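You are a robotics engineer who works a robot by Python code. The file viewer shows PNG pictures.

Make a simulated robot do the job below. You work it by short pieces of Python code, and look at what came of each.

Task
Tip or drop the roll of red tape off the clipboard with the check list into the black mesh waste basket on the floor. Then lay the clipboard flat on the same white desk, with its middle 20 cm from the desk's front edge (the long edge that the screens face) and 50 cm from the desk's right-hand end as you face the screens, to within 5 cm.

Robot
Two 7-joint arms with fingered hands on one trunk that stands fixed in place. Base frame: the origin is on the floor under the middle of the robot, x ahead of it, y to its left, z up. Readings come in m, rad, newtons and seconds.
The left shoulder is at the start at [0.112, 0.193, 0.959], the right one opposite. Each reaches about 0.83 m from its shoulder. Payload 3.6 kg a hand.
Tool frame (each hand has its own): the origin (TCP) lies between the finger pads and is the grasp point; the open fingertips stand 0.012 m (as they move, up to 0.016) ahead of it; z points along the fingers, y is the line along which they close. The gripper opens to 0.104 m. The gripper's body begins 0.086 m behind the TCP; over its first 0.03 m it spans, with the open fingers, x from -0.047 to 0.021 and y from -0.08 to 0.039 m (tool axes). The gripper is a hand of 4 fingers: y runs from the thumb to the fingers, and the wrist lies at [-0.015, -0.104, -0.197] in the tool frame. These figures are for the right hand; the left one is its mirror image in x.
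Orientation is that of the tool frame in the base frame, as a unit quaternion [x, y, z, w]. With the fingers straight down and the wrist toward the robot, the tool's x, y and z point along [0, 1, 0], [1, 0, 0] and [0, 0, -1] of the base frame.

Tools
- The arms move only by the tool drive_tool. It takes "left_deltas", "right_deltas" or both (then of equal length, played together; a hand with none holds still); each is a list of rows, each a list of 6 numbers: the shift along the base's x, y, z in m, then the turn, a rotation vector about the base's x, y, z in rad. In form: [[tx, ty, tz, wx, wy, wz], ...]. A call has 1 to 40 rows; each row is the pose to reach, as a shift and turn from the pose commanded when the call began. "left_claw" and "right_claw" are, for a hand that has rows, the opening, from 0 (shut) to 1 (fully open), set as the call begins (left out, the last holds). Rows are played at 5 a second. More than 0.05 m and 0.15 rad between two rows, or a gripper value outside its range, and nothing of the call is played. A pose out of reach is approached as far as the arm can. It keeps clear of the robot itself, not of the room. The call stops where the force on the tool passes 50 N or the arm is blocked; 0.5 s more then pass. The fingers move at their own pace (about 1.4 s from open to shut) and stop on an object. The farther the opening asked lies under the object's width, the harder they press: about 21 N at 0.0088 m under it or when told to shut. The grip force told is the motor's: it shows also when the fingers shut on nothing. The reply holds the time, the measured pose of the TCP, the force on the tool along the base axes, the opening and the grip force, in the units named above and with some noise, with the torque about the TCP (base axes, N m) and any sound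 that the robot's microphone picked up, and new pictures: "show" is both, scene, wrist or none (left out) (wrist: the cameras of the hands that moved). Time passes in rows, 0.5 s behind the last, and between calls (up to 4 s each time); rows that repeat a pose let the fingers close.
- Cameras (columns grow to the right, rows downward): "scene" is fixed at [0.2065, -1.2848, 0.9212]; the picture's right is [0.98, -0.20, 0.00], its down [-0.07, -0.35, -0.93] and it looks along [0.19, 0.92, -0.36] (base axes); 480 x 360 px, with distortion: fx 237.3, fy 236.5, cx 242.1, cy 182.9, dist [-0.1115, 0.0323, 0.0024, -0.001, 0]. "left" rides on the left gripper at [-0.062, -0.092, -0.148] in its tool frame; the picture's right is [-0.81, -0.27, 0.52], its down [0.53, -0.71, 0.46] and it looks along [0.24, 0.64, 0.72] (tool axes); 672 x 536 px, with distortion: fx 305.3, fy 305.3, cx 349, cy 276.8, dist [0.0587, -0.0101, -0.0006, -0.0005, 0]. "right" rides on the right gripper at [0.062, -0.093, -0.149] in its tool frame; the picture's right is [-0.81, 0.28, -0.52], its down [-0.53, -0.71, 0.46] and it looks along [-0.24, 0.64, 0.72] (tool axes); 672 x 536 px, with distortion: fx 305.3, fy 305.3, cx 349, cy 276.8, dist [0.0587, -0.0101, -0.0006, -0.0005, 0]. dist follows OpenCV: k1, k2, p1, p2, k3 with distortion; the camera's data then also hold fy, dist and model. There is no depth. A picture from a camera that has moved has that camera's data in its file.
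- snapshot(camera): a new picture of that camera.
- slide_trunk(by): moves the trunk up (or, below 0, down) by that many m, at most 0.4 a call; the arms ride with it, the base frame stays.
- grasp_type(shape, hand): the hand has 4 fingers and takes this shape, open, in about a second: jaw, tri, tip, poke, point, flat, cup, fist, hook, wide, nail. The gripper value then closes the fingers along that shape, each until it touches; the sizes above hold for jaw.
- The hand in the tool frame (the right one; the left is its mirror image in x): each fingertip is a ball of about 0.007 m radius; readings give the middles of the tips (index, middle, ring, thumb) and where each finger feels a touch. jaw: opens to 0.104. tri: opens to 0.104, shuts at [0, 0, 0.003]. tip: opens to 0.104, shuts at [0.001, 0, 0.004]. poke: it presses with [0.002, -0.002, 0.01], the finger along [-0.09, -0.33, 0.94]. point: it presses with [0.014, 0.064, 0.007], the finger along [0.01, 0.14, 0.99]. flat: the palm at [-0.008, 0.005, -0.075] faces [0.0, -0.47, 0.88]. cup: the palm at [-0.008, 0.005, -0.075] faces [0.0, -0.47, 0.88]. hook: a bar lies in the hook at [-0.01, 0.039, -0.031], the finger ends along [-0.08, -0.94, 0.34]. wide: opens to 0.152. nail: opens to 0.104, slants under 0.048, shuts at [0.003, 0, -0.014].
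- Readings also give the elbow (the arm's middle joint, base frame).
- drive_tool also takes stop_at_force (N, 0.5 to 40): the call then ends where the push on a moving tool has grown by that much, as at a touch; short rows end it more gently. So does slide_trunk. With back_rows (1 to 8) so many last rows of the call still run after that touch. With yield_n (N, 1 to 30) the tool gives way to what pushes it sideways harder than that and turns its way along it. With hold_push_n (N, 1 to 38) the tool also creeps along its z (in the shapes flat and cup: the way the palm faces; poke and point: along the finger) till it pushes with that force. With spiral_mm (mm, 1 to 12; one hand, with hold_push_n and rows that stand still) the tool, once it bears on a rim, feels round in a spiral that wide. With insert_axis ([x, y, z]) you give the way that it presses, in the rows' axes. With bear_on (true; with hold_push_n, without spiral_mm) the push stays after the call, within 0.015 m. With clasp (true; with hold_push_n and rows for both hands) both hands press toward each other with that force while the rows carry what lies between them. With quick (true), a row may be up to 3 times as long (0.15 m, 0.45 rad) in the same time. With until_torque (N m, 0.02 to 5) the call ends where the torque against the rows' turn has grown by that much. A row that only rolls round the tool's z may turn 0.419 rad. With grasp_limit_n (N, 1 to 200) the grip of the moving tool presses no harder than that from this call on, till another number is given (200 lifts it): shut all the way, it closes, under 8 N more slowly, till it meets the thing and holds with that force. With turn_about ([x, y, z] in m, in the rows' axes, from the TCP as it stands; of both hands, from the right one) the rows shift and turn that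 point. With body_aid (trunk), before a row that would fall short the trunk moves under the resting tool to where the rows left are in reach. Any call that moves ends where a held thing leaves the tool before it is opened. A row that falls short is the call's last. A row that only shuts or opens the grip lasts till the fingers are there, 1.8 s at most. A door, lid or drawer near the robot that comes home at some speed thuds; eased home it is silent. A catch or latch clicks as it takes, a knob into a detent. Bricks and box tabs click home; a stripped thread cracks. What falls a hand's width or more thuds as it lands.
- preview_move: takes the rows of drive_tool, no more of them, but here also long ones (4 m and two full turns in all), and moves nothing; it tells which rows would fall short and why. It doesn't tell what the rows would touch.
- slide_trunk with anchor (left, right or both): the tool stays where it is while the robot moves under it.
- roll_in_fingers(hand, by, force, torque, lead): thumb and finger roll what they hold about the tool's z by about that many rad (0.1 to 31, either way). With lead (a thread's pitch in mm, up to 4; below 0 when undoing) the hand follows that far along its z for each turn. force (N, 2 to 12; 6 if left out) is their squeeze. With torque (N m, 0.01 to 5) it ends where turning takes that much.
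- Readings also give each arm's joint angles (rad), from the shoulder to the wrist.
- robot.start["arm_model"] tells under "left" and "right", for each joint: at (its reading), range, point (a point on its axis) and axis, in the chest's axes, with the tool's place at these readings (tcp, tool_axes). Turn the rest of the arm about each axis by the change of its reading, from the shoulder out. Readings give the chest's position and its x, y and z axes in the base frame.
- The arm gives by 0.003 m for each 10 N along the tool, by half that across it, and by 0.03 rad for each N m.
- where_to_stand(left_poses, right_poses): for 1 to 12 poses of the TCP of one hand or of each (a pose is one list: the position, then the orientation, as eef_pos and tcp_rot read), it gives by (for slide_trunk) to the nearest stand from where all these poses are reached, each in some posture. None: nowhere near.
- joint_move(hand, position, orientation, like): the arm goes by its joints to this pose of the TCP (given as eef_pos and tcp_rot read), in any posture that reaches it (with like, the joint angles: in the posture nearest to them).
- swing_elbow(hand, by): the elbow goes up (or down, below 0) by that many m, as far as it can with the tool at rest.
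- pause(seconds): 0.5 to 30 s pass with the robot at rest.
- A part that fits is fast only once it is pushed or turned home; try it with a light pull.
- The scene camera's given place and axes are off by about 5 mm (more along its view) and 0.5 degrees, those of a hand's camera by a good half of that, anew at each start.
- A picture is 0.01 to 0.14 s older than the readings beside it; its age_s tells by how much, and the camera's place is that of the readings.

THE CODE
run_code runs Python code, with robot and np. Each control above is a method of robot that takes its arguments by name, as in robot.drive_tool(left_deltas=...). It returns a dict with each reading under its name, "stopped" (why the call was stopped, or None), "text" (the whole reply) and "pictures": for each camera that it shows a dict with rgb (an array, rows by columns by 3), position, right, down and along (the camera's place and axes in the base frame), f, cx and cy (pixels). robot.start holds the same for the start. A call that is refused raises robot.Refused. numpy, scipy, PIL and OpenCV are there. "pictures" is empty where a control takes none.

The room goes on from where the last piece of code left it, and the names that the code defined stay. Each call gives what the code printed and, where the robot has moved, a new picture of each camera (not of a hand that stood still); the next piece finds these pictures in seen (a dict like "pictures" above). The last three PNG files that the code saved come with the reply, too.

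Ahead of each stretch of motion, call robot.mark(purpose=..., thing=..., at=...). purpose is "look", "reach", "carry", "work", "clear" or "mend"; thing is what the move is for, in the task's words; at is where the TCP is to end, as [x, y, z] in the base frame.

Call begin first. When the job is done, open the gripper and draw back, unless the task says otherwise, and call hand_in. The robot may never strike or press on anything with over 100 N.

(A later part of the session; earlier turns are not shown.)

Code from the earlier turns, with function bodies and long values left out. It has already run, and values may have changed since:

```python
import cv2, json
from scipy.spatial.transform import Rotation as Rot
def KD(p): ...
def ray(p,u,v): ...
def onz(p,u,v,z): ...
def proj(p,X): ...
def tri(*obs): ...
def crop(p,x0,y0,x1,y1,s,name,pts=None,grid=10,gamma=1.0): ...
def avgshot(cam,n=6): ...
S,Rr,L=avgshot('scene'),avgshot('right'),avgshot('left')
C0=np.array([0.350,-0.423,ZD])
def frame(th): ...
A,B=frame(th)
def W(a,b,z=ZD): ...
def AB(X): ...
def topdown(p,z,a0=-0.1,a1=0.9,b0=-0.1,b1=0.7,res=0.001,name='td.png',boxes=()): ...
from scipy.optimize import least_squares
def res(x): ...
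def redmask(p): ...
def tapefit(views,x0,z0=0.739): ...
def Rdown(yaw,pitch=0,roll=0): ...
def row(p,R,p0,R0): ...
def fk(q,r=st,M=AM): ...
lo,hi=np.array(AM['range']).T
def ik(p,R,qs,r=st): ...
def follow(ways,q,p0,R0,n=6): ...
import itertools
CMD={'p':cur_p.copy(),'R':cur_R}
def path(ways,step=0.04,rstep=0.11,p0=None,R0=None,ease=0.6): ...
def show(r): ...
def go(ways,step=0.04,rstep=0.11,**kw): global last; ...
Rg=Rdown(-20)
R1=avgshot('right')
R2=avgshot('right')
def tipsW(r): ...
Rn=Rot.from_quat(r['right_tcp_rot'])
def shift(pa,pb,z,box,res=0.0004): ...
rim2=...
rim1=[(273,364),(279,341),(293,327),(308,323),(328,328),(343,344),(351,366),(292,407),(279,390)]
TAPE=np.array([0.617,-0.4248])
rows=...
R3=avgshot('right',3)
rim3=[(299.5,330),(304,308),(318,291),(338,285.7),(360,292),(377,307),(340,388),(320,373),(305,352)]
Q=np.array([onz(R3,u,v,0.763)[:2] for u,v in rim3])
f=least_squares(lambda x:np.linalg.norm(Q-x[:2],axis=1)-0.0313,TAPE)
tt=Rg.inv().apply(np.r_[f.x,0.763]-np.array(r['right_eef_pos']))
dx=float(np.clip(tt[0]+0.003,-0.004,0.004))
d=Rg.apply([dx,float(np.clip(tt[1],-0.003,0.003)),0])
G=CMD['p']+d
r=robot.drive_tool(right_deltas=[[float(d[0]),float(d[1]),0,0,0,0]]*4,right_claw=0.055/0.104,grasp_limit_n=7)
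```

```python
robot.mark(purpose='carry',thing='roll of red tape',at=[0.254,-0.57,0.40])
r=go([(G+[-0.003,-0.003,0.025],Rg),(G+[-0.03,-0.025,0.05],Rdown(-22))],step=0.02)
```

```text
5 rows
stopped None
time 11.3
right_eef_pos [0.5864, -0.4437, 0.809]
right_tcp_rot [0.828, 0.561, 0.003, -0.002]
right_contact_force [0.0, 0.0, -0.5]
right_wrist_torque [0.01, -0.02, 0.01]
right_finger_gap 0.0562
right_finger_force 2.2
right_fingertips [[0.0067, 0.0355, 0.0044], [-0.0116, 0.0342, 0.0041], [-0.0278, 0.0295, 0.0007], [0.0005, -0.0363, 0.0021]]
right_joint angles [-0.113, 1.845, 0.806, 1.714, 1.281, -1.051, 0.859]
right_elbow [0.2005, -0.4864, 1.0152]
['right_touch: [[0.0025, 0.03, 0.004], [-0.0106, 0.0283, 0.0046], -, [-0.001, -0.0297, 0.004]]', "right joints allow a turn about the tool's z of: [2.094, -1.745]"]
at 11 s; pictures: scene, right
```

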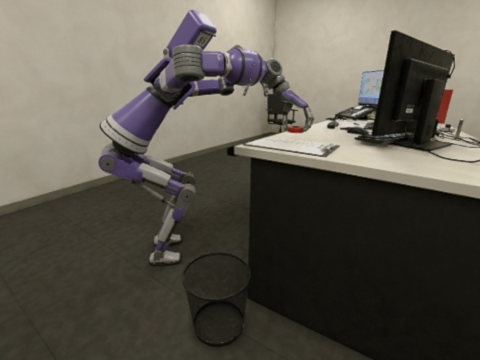

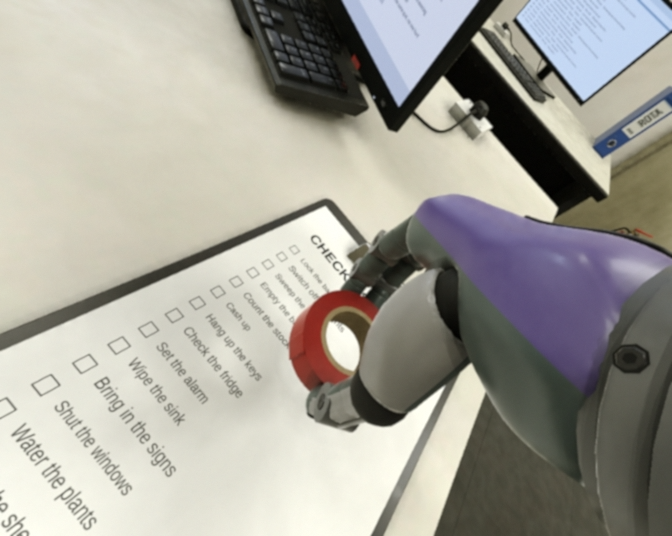

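```python
DROP=np.array([0.252,-0.567,0.36])
ways=[([0.50,-0.505,0.825],Rdown(-30)),([0.36,-0.585,0.81],Rdown(-45)),([0.27,-0.59,0.70],Rdown(-55)),([0.252,-0.572,0.52],Rdown(-58)),(DROP,Rdown(-58))]
follow(ways,np.array(r['right_joint angles']),CMD['p'],CMD['R'])
rows=path(ways,0.04); print(len(rows)); pv=robot.preview_move(right_deltas=rows); print(pv['text'])
if 'every row is in reach' in pv['text']:
    robot.mark(purpose='carry',thing='roll of red tape',at=list(map(float,DROP)))
    r=go(ways,right_claw=0.051/0.104,grasp_limit_n=6)
```

```text
[ 0.5   -0.505  0.825] q [ 0.05  1.49  0.91  1.87  1.14 -1.36  0.76] err 0.0000 elbow [ 0.125 -0.506  0.948] [-0.22 -0.1 ] wrist [ 0.402 -0.466  1.022] [0.01 0.07]
[ 0.36  -0.585  0.81 ] q [ 0.02  1.05  1.24  2.01  0.96 -1.64  0.58] err 0.0000 elbow [ 0.036 -0.477  0.851] [-0.26 -0.18] wrist [ 0.275 -0.522  1.007] [-0.12  0.02]
[ 0.27 -0.59  0.7 ] q [-0.08  0.64  1.19  2.15  0.75 -1.47  0.56] err 0.0000 elbow [-0.045 -0.402  0.786] [-0.26 -0.29] wrist [ 0.198 -0.513  0.897] [-0.17 -0.04]
[ 0.252 -0.572  0.52 ] q [ 0.01  0.37  0.83  1.93  0.4  -1.04  0.55] err 0.0000 elbow [-0.053 -0.326  0.728] [-0.22 -0.35] wrist [ 0.184 -0.491  0.717] [-0.17 -0.07]
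[ 0.252 -0.567  0.36 ] q [ 0.24  0.3   0.64  1.36  0.24 -0.59  0.48] err 0.0000 elbow [ 0.002 -0.303  0.687] [-0.16 -0.33] wrist [ 0.184 -0.486  0.557] [-0.16 -0.07]
23
every row is in reach
right fingertips at the last pose, as now bent (base frame): [[0.276, -0.593, 0.356], [0.261, -0.602, 0.356], [0.244, -0.607, 0.359], [0.233, -0.536, 0.357]]
23 rows
stopped None
time 16.4
right_eef_pos [0.2515, -0.5681, 0.3598]
right_tcp_rot [0.961, 0.276, 0.0, 0.0]
right_contact_force [-0.2, -0.2, -1.1]
right_wrist_torque [-0.01, -0.01, 0.0]
right_finger_gap 0.0539
right_finger_force 5.8
right_fingertips [[0.0069, 0.034, 0.0043], [-0.0116, 0.0342, 0.0041], [-0.0278, 0.0294, 0.0004], [0.0002, -0.0359, 0.0028]]
right_joint angles [0.243, 0.295, 0.658, 1.363, 0.251, -0.59, 0.454]
right_elbow [0.0036, -0.3001, 0.6863]
['right_touch: [[0.0038, 0.0304, 0.0038], [-0.0103, 0.0295, 0.0037], -, [-0.0017, -0.0288, 0.0036]]', "right joints allow a turn about the tool's z of: [2.269, -0.524]"]
at 16 s; pictures: scene, right
```

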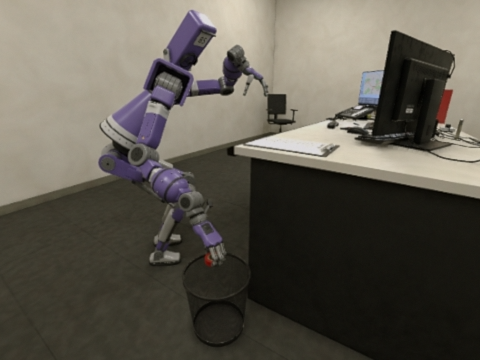

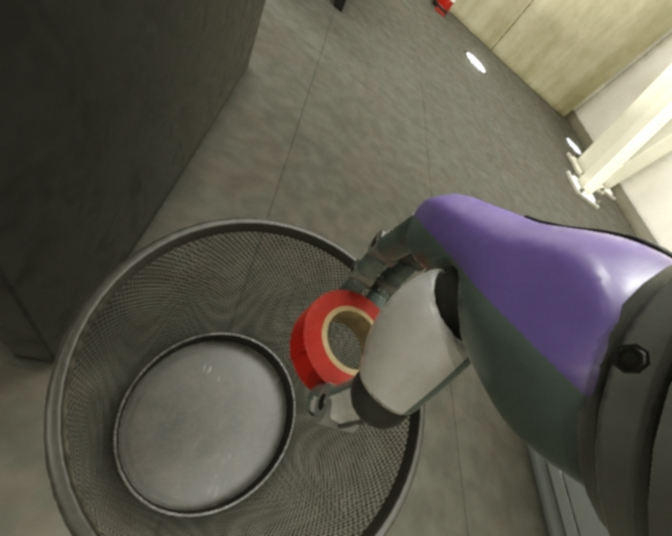

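```python
R4=seen['right']
pts=[(240,223),(160,246),(100,295),(55,385),(52,450),(75,525),(385,520),(412,465),(320,243)]
Q=np.array([onz(R4,u,v,0.279)[:2] for u,v in pts]); f=least_squares(lambda x:np.linalg.norm(Q-x[:2],axis=1)-x[2],[0.25,-0.57,0.125]); print('rim',f.x,np.std(f.fun),'bottom',onz(R4,205,424,0.005))
if np.linalg.norm(f.x[:2]-CMD['p'][:2])<0.035:
    robot.mark(purpose='clear',thing='roll of red tape',at=list(map(float,CMD['p'])))
    r=robot.drive_tool(right_deltas=[[0]*6],right_claw=0.9); show(r)
```

```text
rim [ 0.2562 -0.5673  0.131 ] 0.0009294879693387272 bottom [ 0.2521 -0.5505  0.005 ]
stopped None
time 17.7
right_eef_pos [0.2511, -0.5677, 0.3598]
right_tcp_rot [0.961, 0.276, 0.0, 0.001]
right_contact_force [0.4, -0.2, -0.2]
right_wrist_torque [0.02, 0.04, 0.01]
right_finger_gap 0.0939
right_finger_force 0.0
right_fingertips [[0.0058, 0.0542, 0.0042], [-0.011, 0.0546, 0.0044], [-0.0286, 0.054, 0.0003], [-0.0007, -0.0551, 0.0032]]
right_joint angles [0.243, 0.293, 0.658, 1.365, 0.25, -0.59, 0.454]
right_elbow [0.0036, -0.3001, 0.6863]
["right joints allow a turn about the tool's z of: [2.269, -0.524]", 'heard: thud']
at 18 s; pictures: scene, right
```

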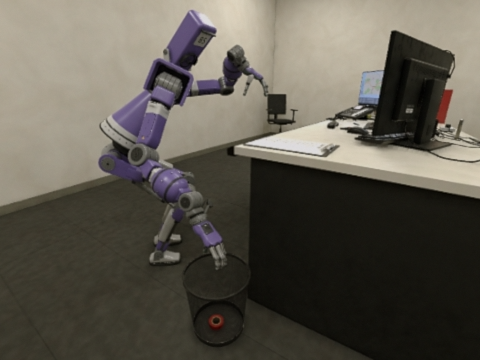

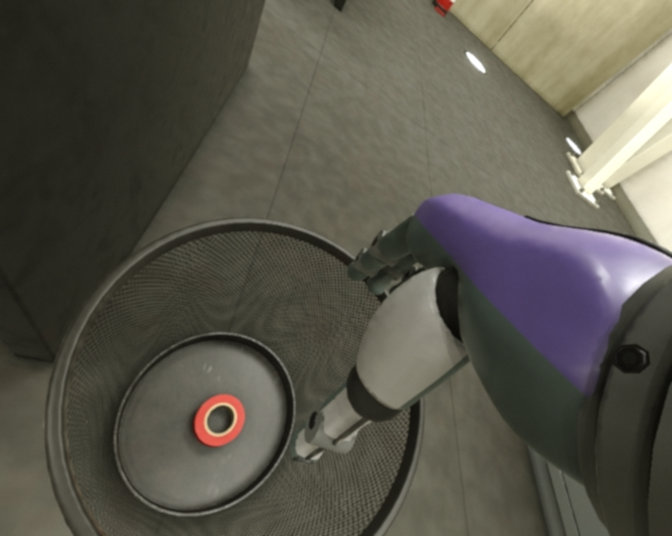

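```python
qn=np.array(r['right_joint angles'])
ZP=0.755
def plan(yaw,da,db,var):
    p1=W(0.153+da,0.173+db,ZP); p2=W(0.5+da,0.187+db,ZP)
    if var==0: up=[([0.25,-0.575,0.55],Rdown(-52)),([0.28,-0.57,0.74],Rdown(-38)),([0.38,-0.51,0.83],Rdown(-15+yaw/2))]
    if var==1: up=[([0.25,-0.575,0.55],Rdown(-52,15)),([0.29,-0.56,0.76],Rdown(-45,30)),([0.40,-0.49,0.84],Rdown(-25+yaw/2,25))]
    if var==2: up=[([0.22,-0.55,0.55],Rdown(-55,10)),([0.24,-0.50,0.74],Rdown(-50,20)),([0.36,-0.43,0.83],Rdown(-30+yaw/2,20))]
    return up+[(p1+[0,0,0.03],Rdown(yaw)),(p1,Rdown(yaw)),(p2,Rdown(yaw))]
for var in (0,1,2):
    print('var',var); follow(plan(10,-0.03,-0.05,var),qn,CMD['p'],CMD['R'],n=10)
    for yaw,(da,db) in itertools.product((0,10,20),((-0.02,-0.03),(-0.03,-0.05),(-0.04,-0.07),(-0.05,-0.08))):
        pv=robot.preview_move(right_deltas=[row(p,R,CMD['p'],CMD['R']) for p,R in plan(yaw,da,db,var)]); print(yaw,da,db,pv['text'].split('\n')[0][:130])
```

```text
var 0
[ 0.25  -0.575  0.55 ] q [-0.07  0.42  0.89  1.97  0.54 -1.04  0.46] err 0.0000 elbow [-0.067 -0.342  0.749] [-0.24 -0.35] wrist [ 0.174 -0.502  0.747] [-0.18 -0.07]
[ 0.28 -0.57  0.74] q [-0.21  0.71  1.34  2.16  1.04 -1.41  0.35] err 0.0000 elbow [-0.057 -0.418  0.821] [-0.28 -0.29] wrist [ 0.188 -0.518  0.937] [-0.18 -0.05]
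[ 0.38 -0.51  0.83] q [-0.15  1.1   1.38  2.06  1.38 -1.49  0.17] err 0.0000 elbow [ 0.028 -0.484  0.878] [-0.27 -0.18] wrist [ 0.274 -0.507  1.027] [-0.11  0.01]
[ 0.5239 -0.423   0.785 ] q [-0.24  1.56  1.02  1.85  1.52 -1.    0.12] err 0.0000 elbow [ 0.139 -0.505  0.961] [-0.21 -0.09] wrist [ 0.424 -0.456  0.982] [0.03 0.08]
[ 0.5239 -0.423   0.755 ] q [-0.29  1.56  0.97  1.85  1.49 -0.91  0.12] err 0.0000 elbow [ 0.139 -0.505  0.957] [-0.21 -0.09] wrist [ 0.424 -0.456  0.952] [0.03 0.08]
[ 0.7792 -0.1875  0.755 ] q [-0.89  2.57  1.57  1.06  1.32 -0.88  0.4 ] err 0.0123 elbow [ 0.389 -0.338  0.953] [ 0.09 -0.03] wrist [ 0.657 -0.23   0.946] [0.35 0.08]
0 -0.02 -0.03 every row is in reach
0 -0.03 -0.05 every row is in reach
0 -0.04 -0.07 every row is in reach
0 -0.05 -0.08 every row is in reach
10 -0.02 -0.03 every row is in reach
10 -0.03 -0.05 every row is in reach
10 -0.04 -0.07 every row is in reach
10 -0.05 -0.08 every row is in reach
20 -0.02 -0.03 every row is in reach
20 -0.03 -0.05 every row is in reach
20 -0.04 -0.07 every row is in reach
20 -0.05 -0.08 every row is in reach
var 1
[ 0.25  -0.575  0.55 ] q [-0.08  0.24  0.86  2.02  0.32 -0.73  0.48] err 0.0000 elbow [-0.084 -0.288  0.733] [-0.21 -0.4 ] wrist [ 0.145 -0.465  0.713] [-0.17 -0.12]
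[ 0.29 -0.56  0.76] q [-0.21  0.37  1.2   2.45  0.53 -0.93  0.56] err 0.0000 elbow [-0.104 -0.33   0.778] [-0.26 -0.39] wrist [ 0.146 -0.437  0.879] [-0.15 -0.13]
[ 0.4  -0.49  0.84] q [-0.26  0.86  1.35  2.39  1.   -1.05  0.5 ] err 0.0000 elbow [-0.033 -0.448  0.849] [-0.29 -0.25] wrist [ 0.228 -0.443  0.975] [-0.1  -0.07]
[ 0.5239 -0.423   0.785 ] q [-0.35  1.57  1.13  1.85  1.52 -1.    0.12] err 0.0000 elbow [ 0.139 -0.505  0.961] [-0.21 -0.09] wrist [ 0.424 -0.456  0.982] [0.03 0.08]
[ 0.5239 -0.423   0.755 ] q [-0.4   1.56  1.08  1.85  1.49 -0.91  0.12] err 0.0000 elbow [ 0.139 -0.505  0.958] [-0.21 -0.09] wrist [ 0.424 -0.456  0.952] [0.03 0.08]
[ 0.7792 -0.1875  0.755 ] q [-0.89  2.57  1.57  1.06  1.32 -0.88  0.4 ] err 0.0123 elbow [ 0.389 -0.338  0.953] [ 0.09 -0.03] wrist [ 0.657 -0.23   0.946] [0.35 0.08]
0 -0.02 -0.03 every row is in reach
0 -0.03 -0.05 every row is in reach
0 -0.04 -0.07 every row is in reach
0 -0.05 -0.08 every row is in reach
10 -0.02 -0.03 every row is in reach
10 -0.03 -0.05 every row is in reach
10 -0.04 -0.07 every row is in reach
10 -0.05 -0.08 every row is in reach
20 -0.02 -0.03 every row is in reach
20 -0.03 -0.05 every row is in reach
20 -0.04 -0.07 every row is in reach
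20 -0.05 -0.08 every row is in reach
var 2
[ 0.22 -0.55  0.55] q [-0.13  0.18  0.88  2.12  0.34 -0.84  0.51] err 0.0000 elbow [-0.1   -0.27   0.742] [-0.21 -0.43] wrist [ 0.129 -0.446  0.726] [-0.17 -0.14]
[ 0.24 -0.5   0.74] q [-0.44  0.29  1.27  2.51  0.75 -0.94  0.61] err 0.0231 elbow [-0.149 -0.31   0.83 ] [-0.27 -0.43] wrist [ 0.111 -0.424  0.887] [-0.17 -0.17]
[ 0.36 -0.43  0.83] q [-0.55  0.87  1.56  2.51  1.11 -1.1   0.71] err 0.0185 elbow [-0.057 -0.451  0.903] [-0.31 -0.27] wrist [ 0.215 -0.409  0.992] [-0.09 -0.1 ]
[ 0.5239 -0.423   0.785 ] q [-0.61  1.57  1.39  1.85  1.52 -1.    0.12] err 0.0000 elbow [ 0.139 -0.505  0.961] [-0.21 -0.09] wrist [ 0.424 -0.456  0.982] [0.03 0.08]
[ 0.5239 -0.423   0.755 ] q [-0.66  1.56  1.34  1.85  1.49 -0.91  0.12] err 0.0000 elbow [ 0.139 -0.505  0.958] [-0.21 -0.09] wrist [ 0.424 -0.456  0.952] [0.03 0.08]
[ 0.7792 -0.1875  0.755 ] q [-0.89  2.57  1.57  1.06  1.31 -0.88  0.4 ] err 0.0123 elbow [ 0.389 -0.338  0.953] [ 0.09 -0.03] wrist [ 0.657 -0.23   0.946] [0.35 0.08]
0 -0.02 -0.03 right hand would fall short: row 2, 3, 4 (row 2: joint 4 at its end (1 is at the shoulder); short by 0.063 m and 0.07 rad; another
0 -0.03 -0.05 right hand would fall short: row 2, 3, 4 (row 2: joint 4 at its end (1 is at the shoulder); short by 0.063 m and 0.07 rad; another
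0 -0.04 -0.07 right hand would fall short: row 2, 3, 4 (row 2: joint 4 at its end (1 is at the shoulder); short by 0.063 m and 0.07 rad; another
0 -0.05 -0.08 right hand would fall short: row 2, 3, 4 (row 2: joint 4 at its end (1 is at the shoulder); short by 0.063 m and 0.07 rad; another
10 -0.02 -0.03 right hand would fall short: row 2, 3, 4 (row 2: joint 4 at its end (1 is at the shoulder); short by 0.063 m and 0.07 rad; another
10 -0.03 -0.05 right hand would fall short: row 2, 3, 4 (row 2: joint 4 at its end (1 is at the shoulder); short by 0.063 m and 0.07 rad; another
10 -0.04 -0.07 right hand would fall short: row 2, 3, 4 (row 2: joint 4 at its end (1 is at the shoulder); short by 0.063 m and 0.07 rad; another
10 -0.05 -0.08 right hand would fall short: row 2, 3, 4 (row 2: joint 4 at its end (1 is at the shoulder); short by 0.063 m and 0.07 rad; another
20 -0.02 -0.03 right hand would fall short: row 2, 3, 4 (row 2: joint 4 at its end (1 is at the shoulder); short by 0.063 m and 0.07 rad; another
20 -0.03 -0.05 right hand would fall short: row 2, 3, 4 (row 2: joint 4 at its end (1 is at the shoulder); short by 0.063 m and 0.07 rad; another
20 -0.04 -0.07 right hand would fall short: row 2, 3, 4 (row 2: joint 4 at its end (1 is at the shoulder); short by 0.063 m and 0.07 rad; another
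20 -0.05 -0.08 right hand would fall short: row 2, 3, 4 (row 2: joint 4 at its end (1 is at the shoulder); short by 0.063 m and 0.07 rad; another
at 18 s; pictures: scene
```

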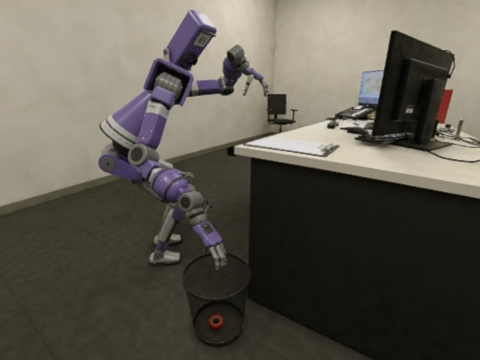

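```python
DA,DB=-0.03,-0.05; Rp=Rdown(0)
P1=W(0.153+DA,0.173+DB,ZP); P2=W(0.5+DA,0.187+DB,ZP)
ways=[([0.25,-0.575,0.55],Rdown(-52)),([0.28,-0.57,0.74],Rdown(-38)),([0.38,-0.51,0.82],Rdown(-18)),(P1+[-0.03,-0.018,0.052],Rdown(-3)),(P1+[0,0,0.018],Rp)]
rows=path(ways,0.042); print(len(rows))
pv=robot.preview_move(right_deltas=rows+[row(P1,Rp,CMD['p'],CMD['R']),row(P2,Rp,CMD['p'],CMD['R'])]); print(pv['text'])
```

```text
21
every row is in reach
right fingertips at the last pose, as now bent (base frame): [[0.833, -0.181, 0.751], [0.833, -0.198, 0.751], [0.833, -0.215, 0.755], [0.724, -0.187, 0.752]]
at 18 s; pictures: scene
```

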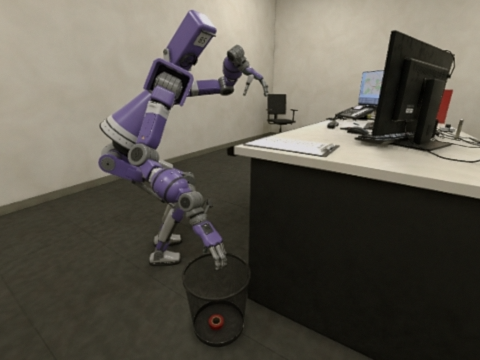

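```python
robot.mark(purpose='reach',thing='clipboard with the check list',at=list(map(float,P1)))
r=go(ways,step=0.042,right_claw=1.0)
pv=robot.preview_move(right_deltas=[row(P1,Rp,CMD['p'],CMD['R']),row(P2,Rp,CMD['p'],CMD['R']),row(P2+[0.02,0.02,0],Rp,CMD['p'],CMD['R'])]); print(pv['text'])
```

```text
21 rows
stopped None
time 22.4
right_eef_pos [0.524, -0.421, 0.7728]
right_tcp_rot [0.705, 0.709, -0.001, 0.0]
right_contact_force [-0.3, 0.8, 0.4]
right_wrist_torque [-0.01, -0.01, -0.01]
right_finger_gap 0.101
right_finger_force 0.0
right_fingertips [[0.0057, 0.0569, 0.003], [-0.0109, 0.0586, 0.0034], [-0.0278, 0.0593, -0.0007], [-0.0004, -0.0589, 0.0021]]
right_joint angles [-0.23, 1.564, 0.972, 1.916, 1.344, -1.007, 0.4]
right_elbow [0.1394, -0.5066, 0.9567]
["right joints allow a turn about the tool's z of: [2.793, -2.967]"]
every row is in reach
right fingertips at the last pose, as now bent (base frame): [[0.856, -0.161, 0.752], [0.858, -0.178, 0.751], [0.858, -0.195, 0.755], [0.74, -0.167, 0.753]]
at 22 s; pictures: scene, right
```

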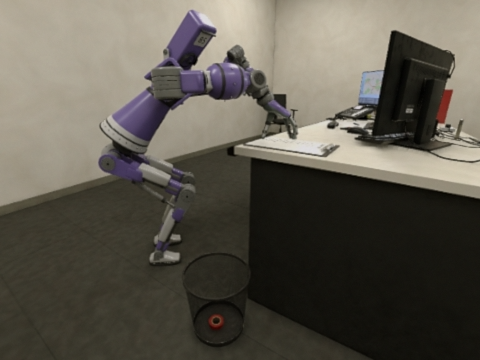

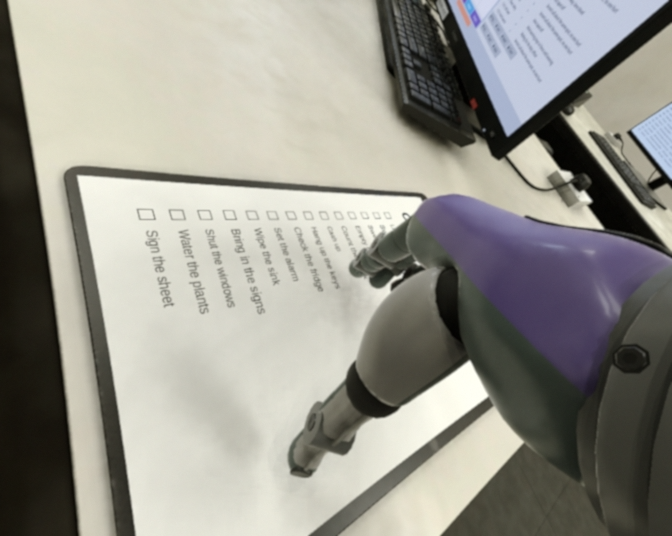

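```python
R5=seen['right']
robot.mark(purpose='reach',thing='clipboard with the check list',at=list(map(float,P1)))
rows=[[0,0,-z,0,0,0] for z in (0.005,0.010,0.014,0.017,0.020,0.023,0.026)]
r=robot.drive_tool(right_deltas=rows,stop_at_force=4); show(r)
print('cmd',CMD['p'])
```

```text
stopped stopped in row 7 (right hand): the force on the tool changed by as much as was asked; the commanded pose now lies on the row's line, as far along as the tool got
time 24.2
right_eef_pos [0.5234, -0.423, 0.7566]
right_tcp_rot [0.706, 0.708, 0.0, 0.001]
right_contact_force [-0.8, -0.5, 0.1]
right_wrist_torque [0.02, -0.09, -0.03]
right_finger_gap 0.101
right_finger_force 0.0
right_fingertips [[0.0057, 0.0569, 0.003], [-0.0109, 0.0586, 0.0034], [-0.0278, 0.0593, -0.0007], [-0.0001, -0.0605, 0.0021]]
right_joint angles [-0.25, 1.557, 0.935, 1.918, 1.311, -0.955, 0.417]
right_elbow [0.1374, -0.5073, 0.9569]
['right_touch: [-, [-0.0086, 0.0621, 0.0115], -, -]', "right joints allow a turn about the tool's z of: [2.793, -2.967]", "stopped in row 7 (right hand): the force on the tool changed by as much as was asked; the commanded pose now lies on the row's line, as far along as the tool got"]
cmd [ 0.5239 -0.423   0.773 ]
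at 24 s; pictures: scene, right
```

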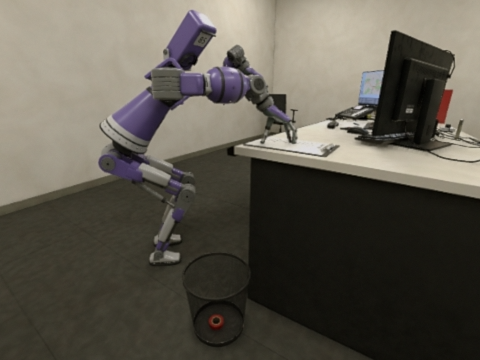

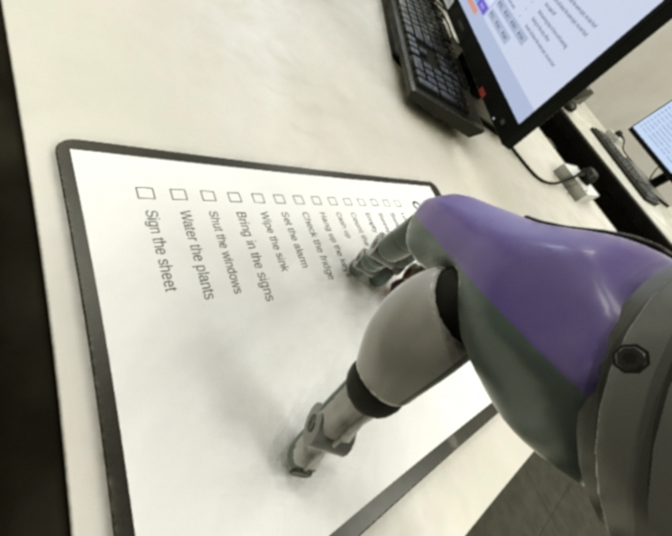

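```python
R6=seen['right']
CMD['p']=np.array(r['right_eef_pos']); CMD['R']=Rp
Pstart=CMD['p'].copy()
robot.mark(purpose='carry',thing='clipboard with the check list',at=list(map(float,P2)))
d=0.12*A+0.004*B
ts=[0,0,0,0.04,0.13,0.27,0.43,0.6,0.76,0.89,0.97,1.0]
r=robot.drive_tool(right_deltas=[[float(d[0]*t),float(d[1]*t),0,0,0,0] for t in ts],hold_push_n=10,bear_on=True); show(r)
R7=avgshot('right',3); L7=avgshot('left',3)
topdown(R7,0.745,a0=-0.05,a1=0.75,b0=-0.08,b1=0.5,res=0.0008,name='a.png');
```

```text
stopped None
time 27.1
right_eef_pos [0.6116, -0.3413, 0.7513]
right_tcp_rot [0.707, 0.707, -0.001, 0.003]
right_contact_force [-2.4, -1.5, 6.9]
right_wrist_torque [-0.04, 0.13, -0.01]
right_finger_gap 0.0957
right_finger_force 0.0
right_fingertips [[0.0057, 0.0569, 0.003], [-0.0101, 0.0589, 0.004], [-0.0278, 0.0593, -0.0007], [-0.0001, -0.0602, 0.0009]]
right_joint angles [-0.365, 1.986, 0.887, 1.763, 1.29, -0.794, 0.742]
right_elbow [0.2525, -0.4706, 1.0109]
['right_touch: [-, [-0.0086, 0.0618, 0.0119], -, [0.0004, -0.0615, 0.0071]]', "right joints allow a turn about the tool's z of: [2.094, -1.92]"]
at 28 s; pictures: scene, right, a.png
```

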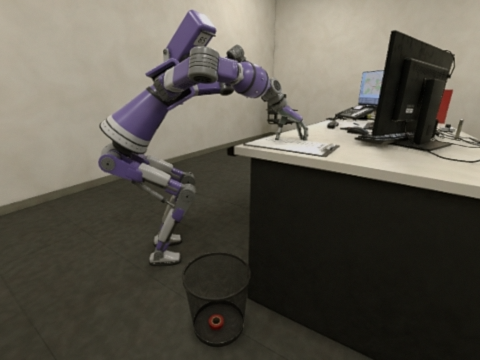

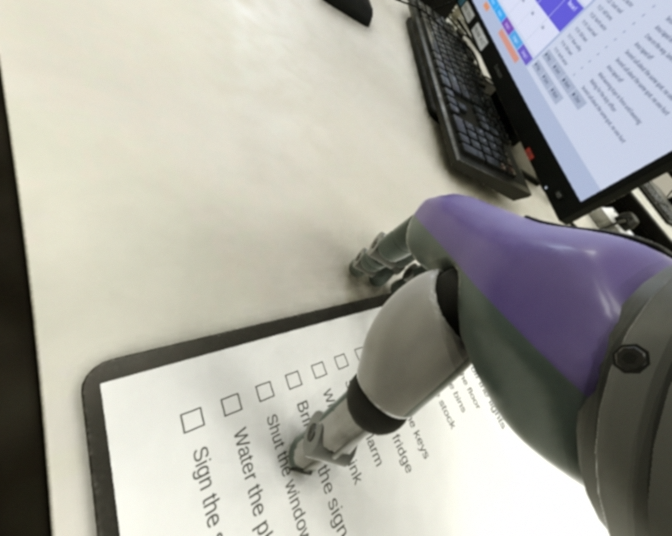

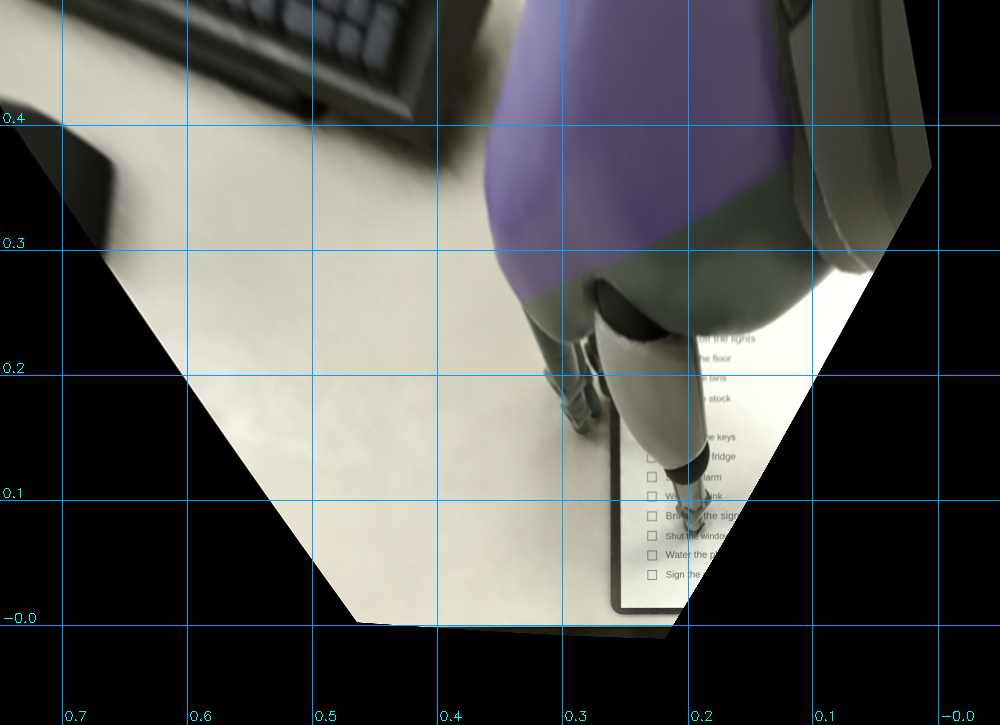

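```python
ZD=0.7395
def edgepts(p,a0,a1,b0,b1,z,along,sign,res=0.0005,n=10):
    # strongest brightness step across a strip of the top-down view
    im=topdown(p,z,a0,a1,b0,b1,res=res,name=None).astype(np.float32).mean(2); im=cv2.GaussianBlur(im,(0,0),1.5)
    aa=np.arange(a1,a0,-res); bb=np.arange(b1,b0,-res); out=[]
    if along=='a':
        for js in np.array_split(np.arange(len(aa)),n):
            g=np.gradient(im[:,js].mean(1))*sign; out.append((aa[js].mean(),bb[g.argmax()]))
    else:
        for js in np.array_split(np.arange(len(bb)),n):
            g=np.gradient(im[js].mean(0))*sign; out.append((aa[g.argmax()],bb[js].mean()))
    return np.array(out)
print('front R0',edgepts(Rr,0.02,0.65,-0.015,0.008,ZD,'a',-1,n=5).T)
print('front R6',edgepts(R6,0.16,0.36,-0.015,0.008,ZD,'a',-1,n=3).T)
print('front L',edgepts(L,0.3,0.65,-0.015,0.008,ZD,'a',-1,n=4).T)
print('end R0',edgepts(Rr,-0.02,0.015,0.02,0.27,ZD,'b',-1,n=3).T)
print('end R1',edgepts(R1,-0.02,0.015,0.23,0.33,ZD,'b',-1,n=2).T)
print('end R6',edgepts(R6,-0.02,0.015,0.17,0.25,ZD,'b',-1,n=2).T)
print('cb left R6',edgepts(R6,0.25,0.28,0.03,0.28,0.744,'b',-1,n=3).T)
print('cb left R7',edgepts(R7,0.25,0.28,0.03,0.12,0.744,'b',-1,n=2).T)
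print('cb right R6',edgepts(R6,0.015,0.05,0.14,0.22,0.744,'b',1,n=2).T)
print('cb right R1',edgepts(R1,0.015,0.05,0.2,0.31,0.744,'b',1,n=2).T)
print('cb near R6',edgepts(R6,0.14,0.25,0.003,0.025,0.744,'a',1,n=2).T)
print('cb far R1',edgepts(R1,0.22,0.25,0.32,0.35,0.744,'a',-1,n=2).T)
print('cb far R2',edgepts(R2,0.22,0.25,0.32,0.35,0.744,'a',-1,n=2).T)
CMD['p']=np.array(r['right_eef_pos']); CMD['R']=Rp
Re=Rdown(-47.5,-1.0)
E1=W(0.018,0.18,0.752); E2=W(0.375,0.197,0.752)
ways=[(CMD['p']+[-0.01,-0.01,0.03],Rdown(-3)),(W(0.06,0.175,0.785),Rdown(-42)),(E1+[0,0,0.015],Re),(E1,Re),(E2,Re)]
follow(ways,np.array(r['right_joint angles']),CMD['p'],CMD['R'])
for e2 in (E2,W(0.395,0.2,0.752)):
    pv=robot.preview_move(right_deltas=[row(p,R,CMD['p'],CMD['R']) for p,R in ways[:-1]+[(e2,Re)]]); print(pv['text'])
```

```text
front R0 [[ 0.5873  0.4613  0.3353  0.2093  0.0833]
 [-0.001  -0.001  -0.0005 -0.     -0.    ]]
front R6 [[0.3267 0.26   0.1935]
 [0.0005 0.001  0.001 ]]
front L [[ 0.6065  0.519   0.4315  0.344 ]
 [-0.0015 -0.001  -0.0005 -0.    ]]
end R0 [[-0.004  -0.0045 -0.0045]
 [ 0.2285  0.145   0.0617]]
end R1 [[-0.0005 -0.001 ]
 [ 0.3052  0.2552]]
end R6 [[-0.0015 -0.0015]
 [ 0.2302  0.1902]]
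cb left R6 [[0.2655 0.265  0.265 ]
 [0.2385 0.155  0.0717]]
cb left R7 [[0.2625 0.2625]
 [0.0977 0.0527]]
cb right R6 [[0.036  0.036 ]
 [0.2002 0.1602]]
cb right R1 [[0.037  0.0365]
 [0.2828 0.2277]]
cb near R6 [[0.2227 0.1677]
 [0.0105 0.0105]]
cb far R1 [[0.2427 0.2277]
 [0.329  0.329 ]]
cb far R2 [[0.2427 0.2277]
 [0.329  0.329 ]]
[ 0.6016 -0.3513  0.7813] q [-0.29  1.94  0.9   1.79  1.32 -0.89  0.74] err 0.0000 elbow [ 0.234 -0.476  1.018] [-0.12 -0.05] wrist [ 0.496 -0.361  0.979] [0.15 0.06]
[ 0.5162 -0.5043  0.785 ] q [-0.15  1.59  0.92  1.86  1.03 -1.31  1.1 ] err 0.0000 elbow [ 0.146 -0.505  0.965] [-0.2  -0.09] wrist [ 0.428 -0.446  0.982] [0.04 0.07]
[ 0.49   -0.5376  0.767 ] q [-0.16  1.5   0.92  1.84  0.99 -1.33  1.09] err 0.0000 elbow [ 0.124 -0.506  0.946] [-0.22 -0.1 ] wrist [ 0.411 -0.473  0.966] [0.01 0.08]
[ 0.49   -0.5376  0.752 ] q [-0.18  1.5   0.89  1.84  0.97 -1.29  1.12] err 0.0000 elbow [ 0.123 -0.506  0.945] [-0.22 -0.1 ] wrist [ 0.411 -0.473  0.951] [0.01 0.08]
[ 0.7545 -0.2971  0.752 ] q [-0.89  2.57  1.56  1.03  0.95 -1.35  1.35] err 0.0072 elbow [ 0.389 -0.338  0.955] [ 0.09 -0.03] wrist [ 0.661 -0.239  0.949] [0.35 0.09]
right hand would fall short: row 5 (row 5: joint 2 at its end (1 is at the shoulder); short by 0.019 m and 0.0 rad; another posture of the arm reaches the last pose; with body_aid the robot looks for a place from which the rows are in reach)
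right fingertips at the last pose, as now bent (base frame): [[0.797, -0.334, 0.743], [0.786, -0.347, 0.742], [0.773, -0.358, 0.746], [0.716, -0.253, 0.747]]
right hand would fall short: row 5 (row 5: joint 2 at its end (1 is at the shoulder); short by 0.039 m and 0.0 rad; another posture of the arm reaches the last pose; with body_aid the robot looks for a place from which the rows are in reach)
right fingertips at the last pose, as now bent (base frame): [[0.813, -0.322, 0.743], [0.802, -0.335, 0.742], [0.79, -0.346, 0.746], [0.732, -0.241, 0.747]]
at 30 s; pictures: scene
```

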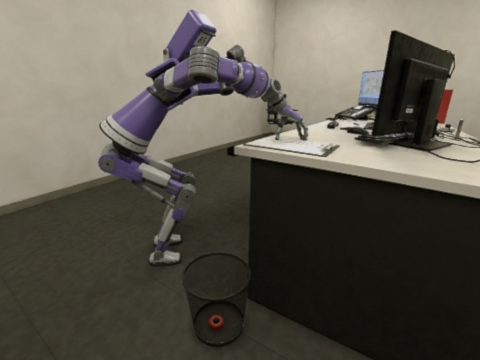

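```python
qc=np.array(r['right_joint angles'])
UP=CMD['p']+[-0.012,-0.012,0.05]; Rup=Rdown(-4)
qu,_,_=ik(UP,Rup,qc)
H=E1+[0,0,0.05]
for seed in ([0.9,1.35,-0.2,1.85,0.8,-1.5,1.1],[1.1,1.25,-0.35,1.85,0.8,-1.6,1.1],[0.6,1.4,0.1,1.85,0.9,-1.4,1.1]):
    qh,e,pts=ik(H,Re,np.array(seed)); print('hover',qh.round(2),e,pts[3].round(3))
    zs=[]
    for t in np.linspace(0,1,11):
        p,R,pp=fk(qu+(qh-qu)*t); zs.append(np.r_[AB(p),p[2],np.degrees(np.arccos(-R.apply([0,0,1])[2]))])
    print(np.array(zs).round(3).T)
    follow([(E1,Re),(W(0.14,0.186,0.752),Re),(W(0.26,0.192,0.752),Re),(E2,Re),(W(0.40,0.2,0.752),Re)],qh,H,Re)
```

```text
hover [ 0.78  1.3   0.29  1.83  0.87 -1.62  0.89] 2.9248653817077845e-05 [ 0.145 -0.496  0.888]
[[0.226 0.189 0.153 0.119 0.088 0.063 0.042 0.027 0.018 0.015 0.018]
 [0.127 0.149 0.165 0.177 0.184 0.188 0.19  0.189 0.187 0.184 0.18 ]
 [0.801 0.815 0.825 0.831 0.834 0.833 0.83  0.824 0.817 0.809 0.802]
 [0.001 2.396 4.063 5.045 5.401 5.209 4.557 3.545 2.288 0.983 1.004]]
[ 0.49   -0.5376  0.752 ] q [ 0.68  1.21  0.31  1.84  0.77 -1.55  0.9 ] err 0.0000 elbow [ 0.137 -0.488  0.858] [-0.2 -0.1] wrist [ 0.411 -0.473  0.951] [0.01 0.08]
[ 0.5805 -0.4555  0.752 ] q [ 1.34  0.96 -0.26  1.71  0.53 -1.73  0.94] err 0.0000 elbow [ 0.245 -0.444  0.828] [-0.09 -0.06] wrist [ 0.501 -0.391  0.951] [0.13 0.08]
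[ 0.6696 -0.3749  0.752 ] q [ 1.65  0.66 -0.49  1.42  0.34 -1.74  0.96] err 0.0000 elbow [ 0.334 -0.372  0.831] [ 0.02 -0.05] wrist [ 0.59  -0.311  0.951] [0.25 0.09]
[ 0.7545 -0.2971  0.752 ] q [ 1.91  0.34 -0.63  0.91  0.21 -1.58  0.98] err 0.0000 elbow [ 0.4   -0.281  0.875] [ 0.14 -0.06] wrist [ 0.675 -0.233  0.951] [0.36 0.1 ]
[ 0.7743 -0.2816  0.752 ] q [ 1.99  0.25 -0.65  0.7   0.19 -1.49  0.97] err 0.0000 elbow [ 0.413 -0.253  0.897] [ 0.16 -0.08] wrist [ 0.695 -0.217  0.951] [0.39 0.1 ]
hover [ 0.84  1.25  0.29  1.83  0.82 -1.67  0.85] 3.49726532000451e-05 [ 0.152 -0.491  0.872]
[[0.226 0.186 0.147 0.111 0.08  0.053 0.032 0.018 0.011 0.011 0.018]
 [0.127 0.151 0.168 0.18  0.188 0.191 0.192 0.191 0.188 0.184 0.18 ]
 [0.801 0.816 0.828 0.835 0.837 0.836 0.831 0.824 0.816 0.809 0.802]
 [0.001 2.734 4.628 5.732 6.12  5.882 5.125 3.971 2.554 1.081 1.006]]
[ 0.49   -0.5376  0.752 ] q [ 0.72  1.16  0.32  1.84  0.73 -1.59  0.85] err 0.0000 elbow [ 0.142 -0.482  0.843] [-0.19 -0.1 ] wrist [ 0.411 -0.473  0.951] [0.01 0.08]
[ 0.5805 -0.4555  0.752 ] q [ 1.33  0.93 -0.23  1.71  0.51 -1.74  0.92] err 0.0000 elbow [ 0.247 -0.44   0.822] [-0.08 -0.06] wrist [ 0.501 -0.391  0.951] [0.13 0.08]
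[ 0.6696 -0.3749  0.752 ] q [ 1.64  0.64 -0.46  1.42  0.31 -1.75  0.94] err 0.0000 elbow [ 0.335 -0.369  0.828] [ 0.03 -0.05] wrist [ 0.59  -0.311  0.951] [0.25 0.09]
[ 0.7545 -0.2971  0.752 ] q [ 1.9   0.33 -0.6   0.91  0.19 -1.58  0.96] err 0.0000 elbow [ 0.4   -0.279  0.873] [ 0.14 -0.07] wrist [ 0.675 -0.233  0.951] [0.36 0.1 ]
[ 0.7743 -0.2816  0.752 ] q [ 1.99  0.24 -0.62  0.7   0.16 -1.49  0.96] err 0.0000 elbow [ 0.413 -0.251  0.896] [ 0.17 -0.08] wrist [ 0.695 -0.217  0.951] [0.39 0.1 ]
hover [ 0.64  1.4   0.35  1.83  0.94 -1.54  0.96] 1.5057086621404387e-05 [ 0.136 -0.502  0.913]
[[0.226 0.193 0.162 0.132 0.104 0.08  0.059 0.042 0.029 0.021 0.018]
 [0.127 0.146 0.16  0.171 0.178 0.183 0.186 0.186 0.185 0.183 0.18 ]
 [0.801 0.812 0.82  0.825 0.828 0.828 0.826 0.822 0.816 0.809 0.802]
 [0.001 1.831 3.122 3.904 4.215 4.106 3.632 2.861 1.871 0.849 1.001]]
[ 0.49   -0.5376  0.752 ] q [ 0.57  1.31  0.33  1.84  0.84 -1.47  0.97] err 0.0000 elbow [ 0.13  -0.497  0.884] [-0.21 -0.1 ] wrist [ 0.411 -0.473  0.951] [0.01 0.08]
[ 0.5805 -0.4555  0.752 ] q [ 1.36  1.   -0.31  1.71  0.57 -1.71  0.98] err 0.0000 elbow [ 0.242 -0.45   0.836] [-0.1  -0.06] wrist [ 0.501 -0.391  0.951] [0.13 0.08]
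[ 0.6696 -0.3749  0.752 ] q [ 1.66  0.68 -0.53  1.42  0.37 -1.73  0.98] err 0.0000 elbow [ 0.333 -0.377  0.836] [ 0.02 -0.04] wrist [ 0.59  -0.311  0.951] [0.25 0.09]
[ 0.7545 -0.2971  0.752 ] q [ 1.92  0.35 -0.66  0.91  0.24 -1.57  0.99] err 0.0000 elbow [ 0.4   -0.284  0.877] [ 0.13 -0.06] wrist [ 0.675 -0.233  0.951] [0.36 0.1 ]
[ 0.7743 -0.2816  0.752 ] q [ 2.    0.26 -0.68  0.7   0.22 -1.48  0.99] err 0.0000 elbow [ 0.413 -0.255  0.899] [ 0.16 -0.07] wrist [ 0.695 -0.217  0.951] [0.39 0.1 ]
at 30 s; pictures: none, as the robot has not moved
```

```python
Re=Rdown(-47.5,-1.0)
Re=Rot.from_rotvec(np.radians(1.5)*Re.apply([0,1,0])*(-1))*Re
print('tip heights',Re.apply([[0.0057,0.0569,0.003+0.008],[-0.0109,0.0586,0.0037+0.008],[-0.0278,0.0593,0.0073],[-0.0002,-0.0595,0.0021+0.007]]))
def ik1(p,R,qs,j1):
    def res(q):
        pp,RR,_=fk(q); return np.r_[(pp-p)*10,(RR*R.inv()).as_rotvec()*2,0.01*(q-qs),2*(q[0]-j1)]
    f=least_squares(res,np.clip(qs,lo+1e-3,hi-1e-3),bounds=(lo,hi)); return f.x
E1=W(0.016,0.182,0.752); E2=W(0.373,0.2,0.752); H=E1+[0,0,0.05]
q=np.array([0.64,1.4,0.35,1.83,0.94,-1.54,0.96]); cands={}
for j1 in (0.6,0.9,1.2,1.5,1.8):
    q=ik1(H,Re,q,j1); cands[j1]=q.copy()
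    lin=[fk(qu+(q-qu)*t) for t in np.linspace(0,1,21)]
    print(j1,q.round(2),'elbow',fk(q)[2][3].round(3),'joint path z',min(x[0][2] for x in lin).round(3),max(x[0][2] for x in lin).round(3),'a min',min(AB(x[0])[0] for x in lin).round(3))
    qq=q; out=[]
    for p in list(np.linspace(H,E1,4))+list(np.linspace(E1,E2,16))[1:]:
        qq,e,pts=ik(p,Re,qq); out.append(np.r_[AB(pts[3]),pts[3][2],e])
    print(np.array(out)[3::3].round(3).T, qq.round(2))
```

```text
tip heights [[ 0.0423 -0.0381 -0.0121]
 [ 0.0312 -0.0506 -0.0124]
 [ 0.0193 -0.0625 -0.0076]
 [-0.0406  0.0437 -0.0081]]
0.6 [ 0.6   1.45  0.34  1.82  0.96 -1.51  0.98] elbow [ 0.136 -0.504  0.928] joint path z 0.801 0.826 a min 0.016
[[-0.21  -0.153 -0.079 -0.008  0.062  0.088]
 [-0.1   -0.064 -0.044 -0.037 -0.04  -0.032]
 [ 0.901  1.033  1.062  1.066  1.054  0.954]
 [ 0.     0.     0.     0.     0.     0.009]] [-0.89  2.57  1.57  1.02  0.94 -1.36  1.33]
0.9 [ 0.9   1.21  0.26  1.82  0.77 -1.71  0.81] elbow [ 0.16  -0.488  0.865] joint path z 0.801 0.839 a min 0.004
[[-0.182 -0.125 -0.058  0.008  0.074  0.143]
 [-0.103 -0.074 -0.057 -0.05  -0.053 -0.068]
 [ 0.837  0.825  0.817  0.822  0.839  0.877]
 [ 0.     0.     0.     0.     0.     0.   ]] [ 1.91  0.31 -0.58  0.86  0.15 -1.58  0.94]
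1.2 [ 1.2   0.74  0.44  1.82  0.25 -1.98  0.32] elbow [ 0.241 -0.413  0.777] joint path z 0.801 0.868 a min -0.056
[[-0.073 -0.03   0.018  0.068  0.119  0.17 ]
 [-0.109 -0.096 -0.087 -0.083 -0.085 -0.092]
 [ 0.749  0.754  0.765  0.782  0.811  0.86 ]
 [ 0.     0.     0.     0.     0.     0.   ]] [ 1.85  0.16 -0.2   0.86 -0.21 -1.57  0.76]
1.5 [ 1.5   0.33  0.7   1.82 -0.35 -1.95 -0.24] elbow [ 0.335 -0.312  0.774] joint path z 0.796 0.919 a min -0.133
[[ 0.067  0.103  0.135  0.164  0.19   0.211]
 [-0.114 -0.124 -0.131 -0.136 -0.136 -0.128]
 [ 0.745  0.751  0.763  0.783  0.813  0.861]
 [ 0.     0.     0.     0.     0.     0.   ]] [ 1.86 -0.06  0.31  0.86 -0.71 -1.46  0.55]
1.8 [ 1.8   0.07  0.98  1.82 -0.76 -1.73 -0.61] elbow [ 0.395 -0.238  0.833] joint path z 0.79 0.985 a min -0.207
[[ 0.163  0.194  0.217  0.232  0.241  0.241]
 [-0.117 -0.142 -0.161 -0.172 -0.171 -0.153]
 [ 0.805  0.81   0.819  0.832  0.851  0.885]
 [ 0.     0.     0.     0.     0.     0.   ]] [ 1.96 -0.22  0.75  0.86 -1.1  -1.31  0.42]
at 30 s; pictures: none, as the robot has not moved
```

```python
Re=Rdown(-48,1.3)
print('tips',[(AB(C0+t).round(4),t[2].round(4)) for t in Re.apply([[0.0057,0.0569,0.003+0.008],[-0.0109,0.0586,0.0035+0.008],[-0.0278,0.0593,0.0073],[-0.0002,-0.0595,0.0021+0.0065]])])
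E1=W(0.019,0.166,0.75)
ways=[(CMD['p']+[-0.006,-0.008,0.022],Rdown(-2)),(W(0.13,0.15,0.785),Rdown(-26,0.7)),(W(0.03,0.165,0.776),Rdown(-46,1.3)),(E1+[0,0,0.009],Re)]
rows=path(ways,0.035,0.12)
for ae in (0.355,0.362,0.368,0.374):
    pv=robot.preview_move(right_deltas=rows+[row(E1,Re,CMD['p'],CMD['R']),row(W(ae,0.181,0.75),Re,CMD['p'],CMD['R'])]); print(ae,pv['text'].split('\n')[0][:150])
robot.mark(purpose='mend',thing='clipboard with the check list',at=list(map(float,E1)))
r=go(ways,step=0.035,rstep=0.12)
R8=avgshot('right',3); print(AB(r['right_eef_pos']),[AB(t).round(4) for t in tipsW(r)])
topdown(R8,0.744,a0=-0.08,a1=0.35,b0=-0.05,b1=0.38,res=0.0005,name='a.png');
```

```text
tips [(array([0.0027, 0.0574]), np.float64(-0.0097)), (array([-0.014 ,  0.0582]), np.float64(-0.0102)), (array([-0.0309,  0.0579]), np.float64(-0.006)), (array([ 0.0029, -0.0592]), np.float64(-0.0099))]
0.355 every row is in reach
0.362 every row is in reach
0.368 every row is in reach
0.374 every row is in reach
10 rows
stopped None
time 34.2
right_eef_pos [0.48, -0.5249, 0.754]
right_tcp_rot [0.934, 0.358, 0.005, 0.009]
right_contact_force [-0.3, -0.3, -0.2]
right_wrist_torque [0.01, -0.01, 0.03]
right_finger_gap 0.0967
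right_finger_force 0.1
right_fingertips [[0.0057, 0.0569, 0.003], [-0.011, 0.0593, 0.004], [-0.0278, 0.0593, -0.0007], [-0.0001, -0.0598, 0.0009]]
right_joint angles [-0.101, 1.436, 0.843, 1.946, 0.894, -1.349, 1.161]
right_elbow [0.111, -0.5039, 0.926]
["right joints allow a turn about the tool's z of: [2.618, -3.316]"]
[0.0199 0.164 ] [array([0.0225, 0.2212]), array([0.0057, 0.2227]), array([-0.0111,  0.2217]), array([0.023 , 0.1043])]
at 34 s; pictures: scene, right, a.png
```

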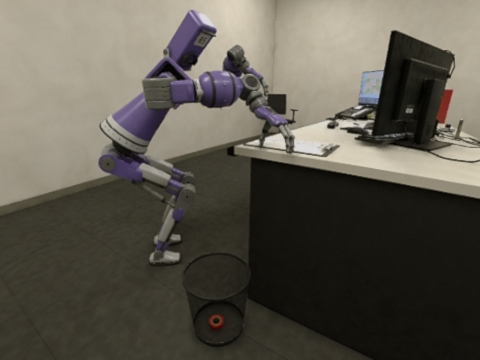

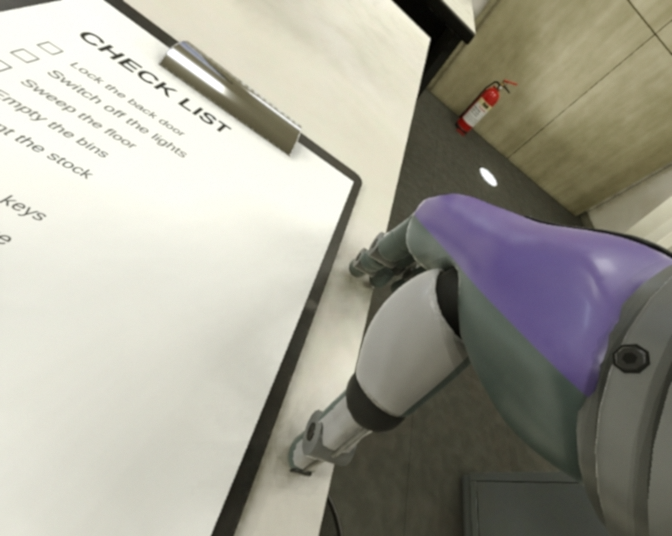

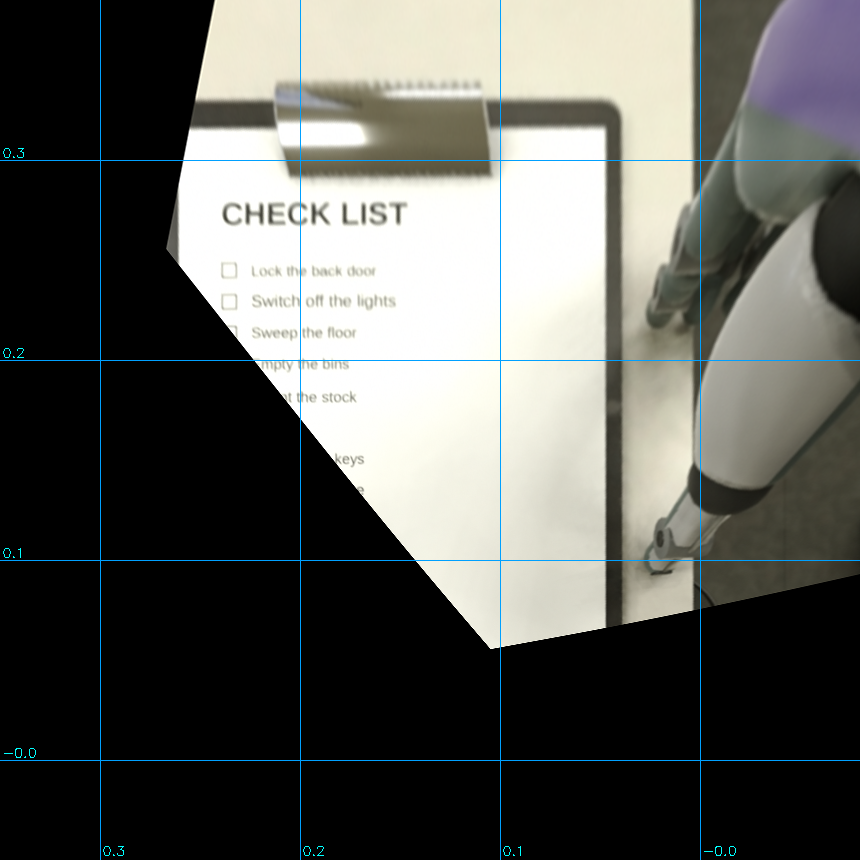

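```python
CMD['p']=np.array(r['right_eef_pos'])
E2=W(0.375,0.181,0.75)
robot.mark(purpose='carry',thing='clipboard with the check list',at=list(map(float,E2)))
d=0.12*A+0.005*B
ts=[0,0,0,0.03,0.08,0.15,0.26,0.40,0.55,0.70,0.83,0.93,0.98,1.0]
zs=[0.002,0.0035]+[0.004]*12
r=robot.drive_tool(right_deltas=[[float(d[0]*t),float(d[1]*t),-z,0,0,0] for t,z in zip(ts,zs)],hold_push_n=5); show(r)
R9=avgshot('right',3); print(AB(r['right_eef_pos']))
topdown(R9,0.744,a0=-0.05,a1=0.65,b0=-0.05,b1=0.5,res=0.0007,name='a.png');
```

```text
stopped None
time 37.7
right_eef_pos [0.567, -0.4452, 0.7496]
right_tcp_rot [0.933, 0.358, 0.007, 0.014]
right_contact_force [-2.4, -1.8, 5.9]
right_wrist_torque [-0.17, -0.07, -0.02]
right_finger_gap 0.0941
right_finger_force 0.1
right_fingertips [[0.0061, 0.0584, 0.002], [-0.011, 0.0593, 0.004], [-0.0278, 0.0593, -0.0007], [0.0014, -0.0562, 0.0013]]
right_joint angles [-0.236, 1.913, 0.744, 1.826, 1.012, -1.218, 1.55]
right_elbow [0.2225, -0.4803, 1.0155]
['right_touch: [[0.0061, 0.0588, 0.0085], [-0.0098, 0.061, 0.0113], -, [0.0044, -0.0585, 0.0075]]', "right joints allow a turn about the tool's z of: [2.094, -2.618]"]
[0.1377 0.1691]
at 38 s; pictures: scene, right, a.png
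```

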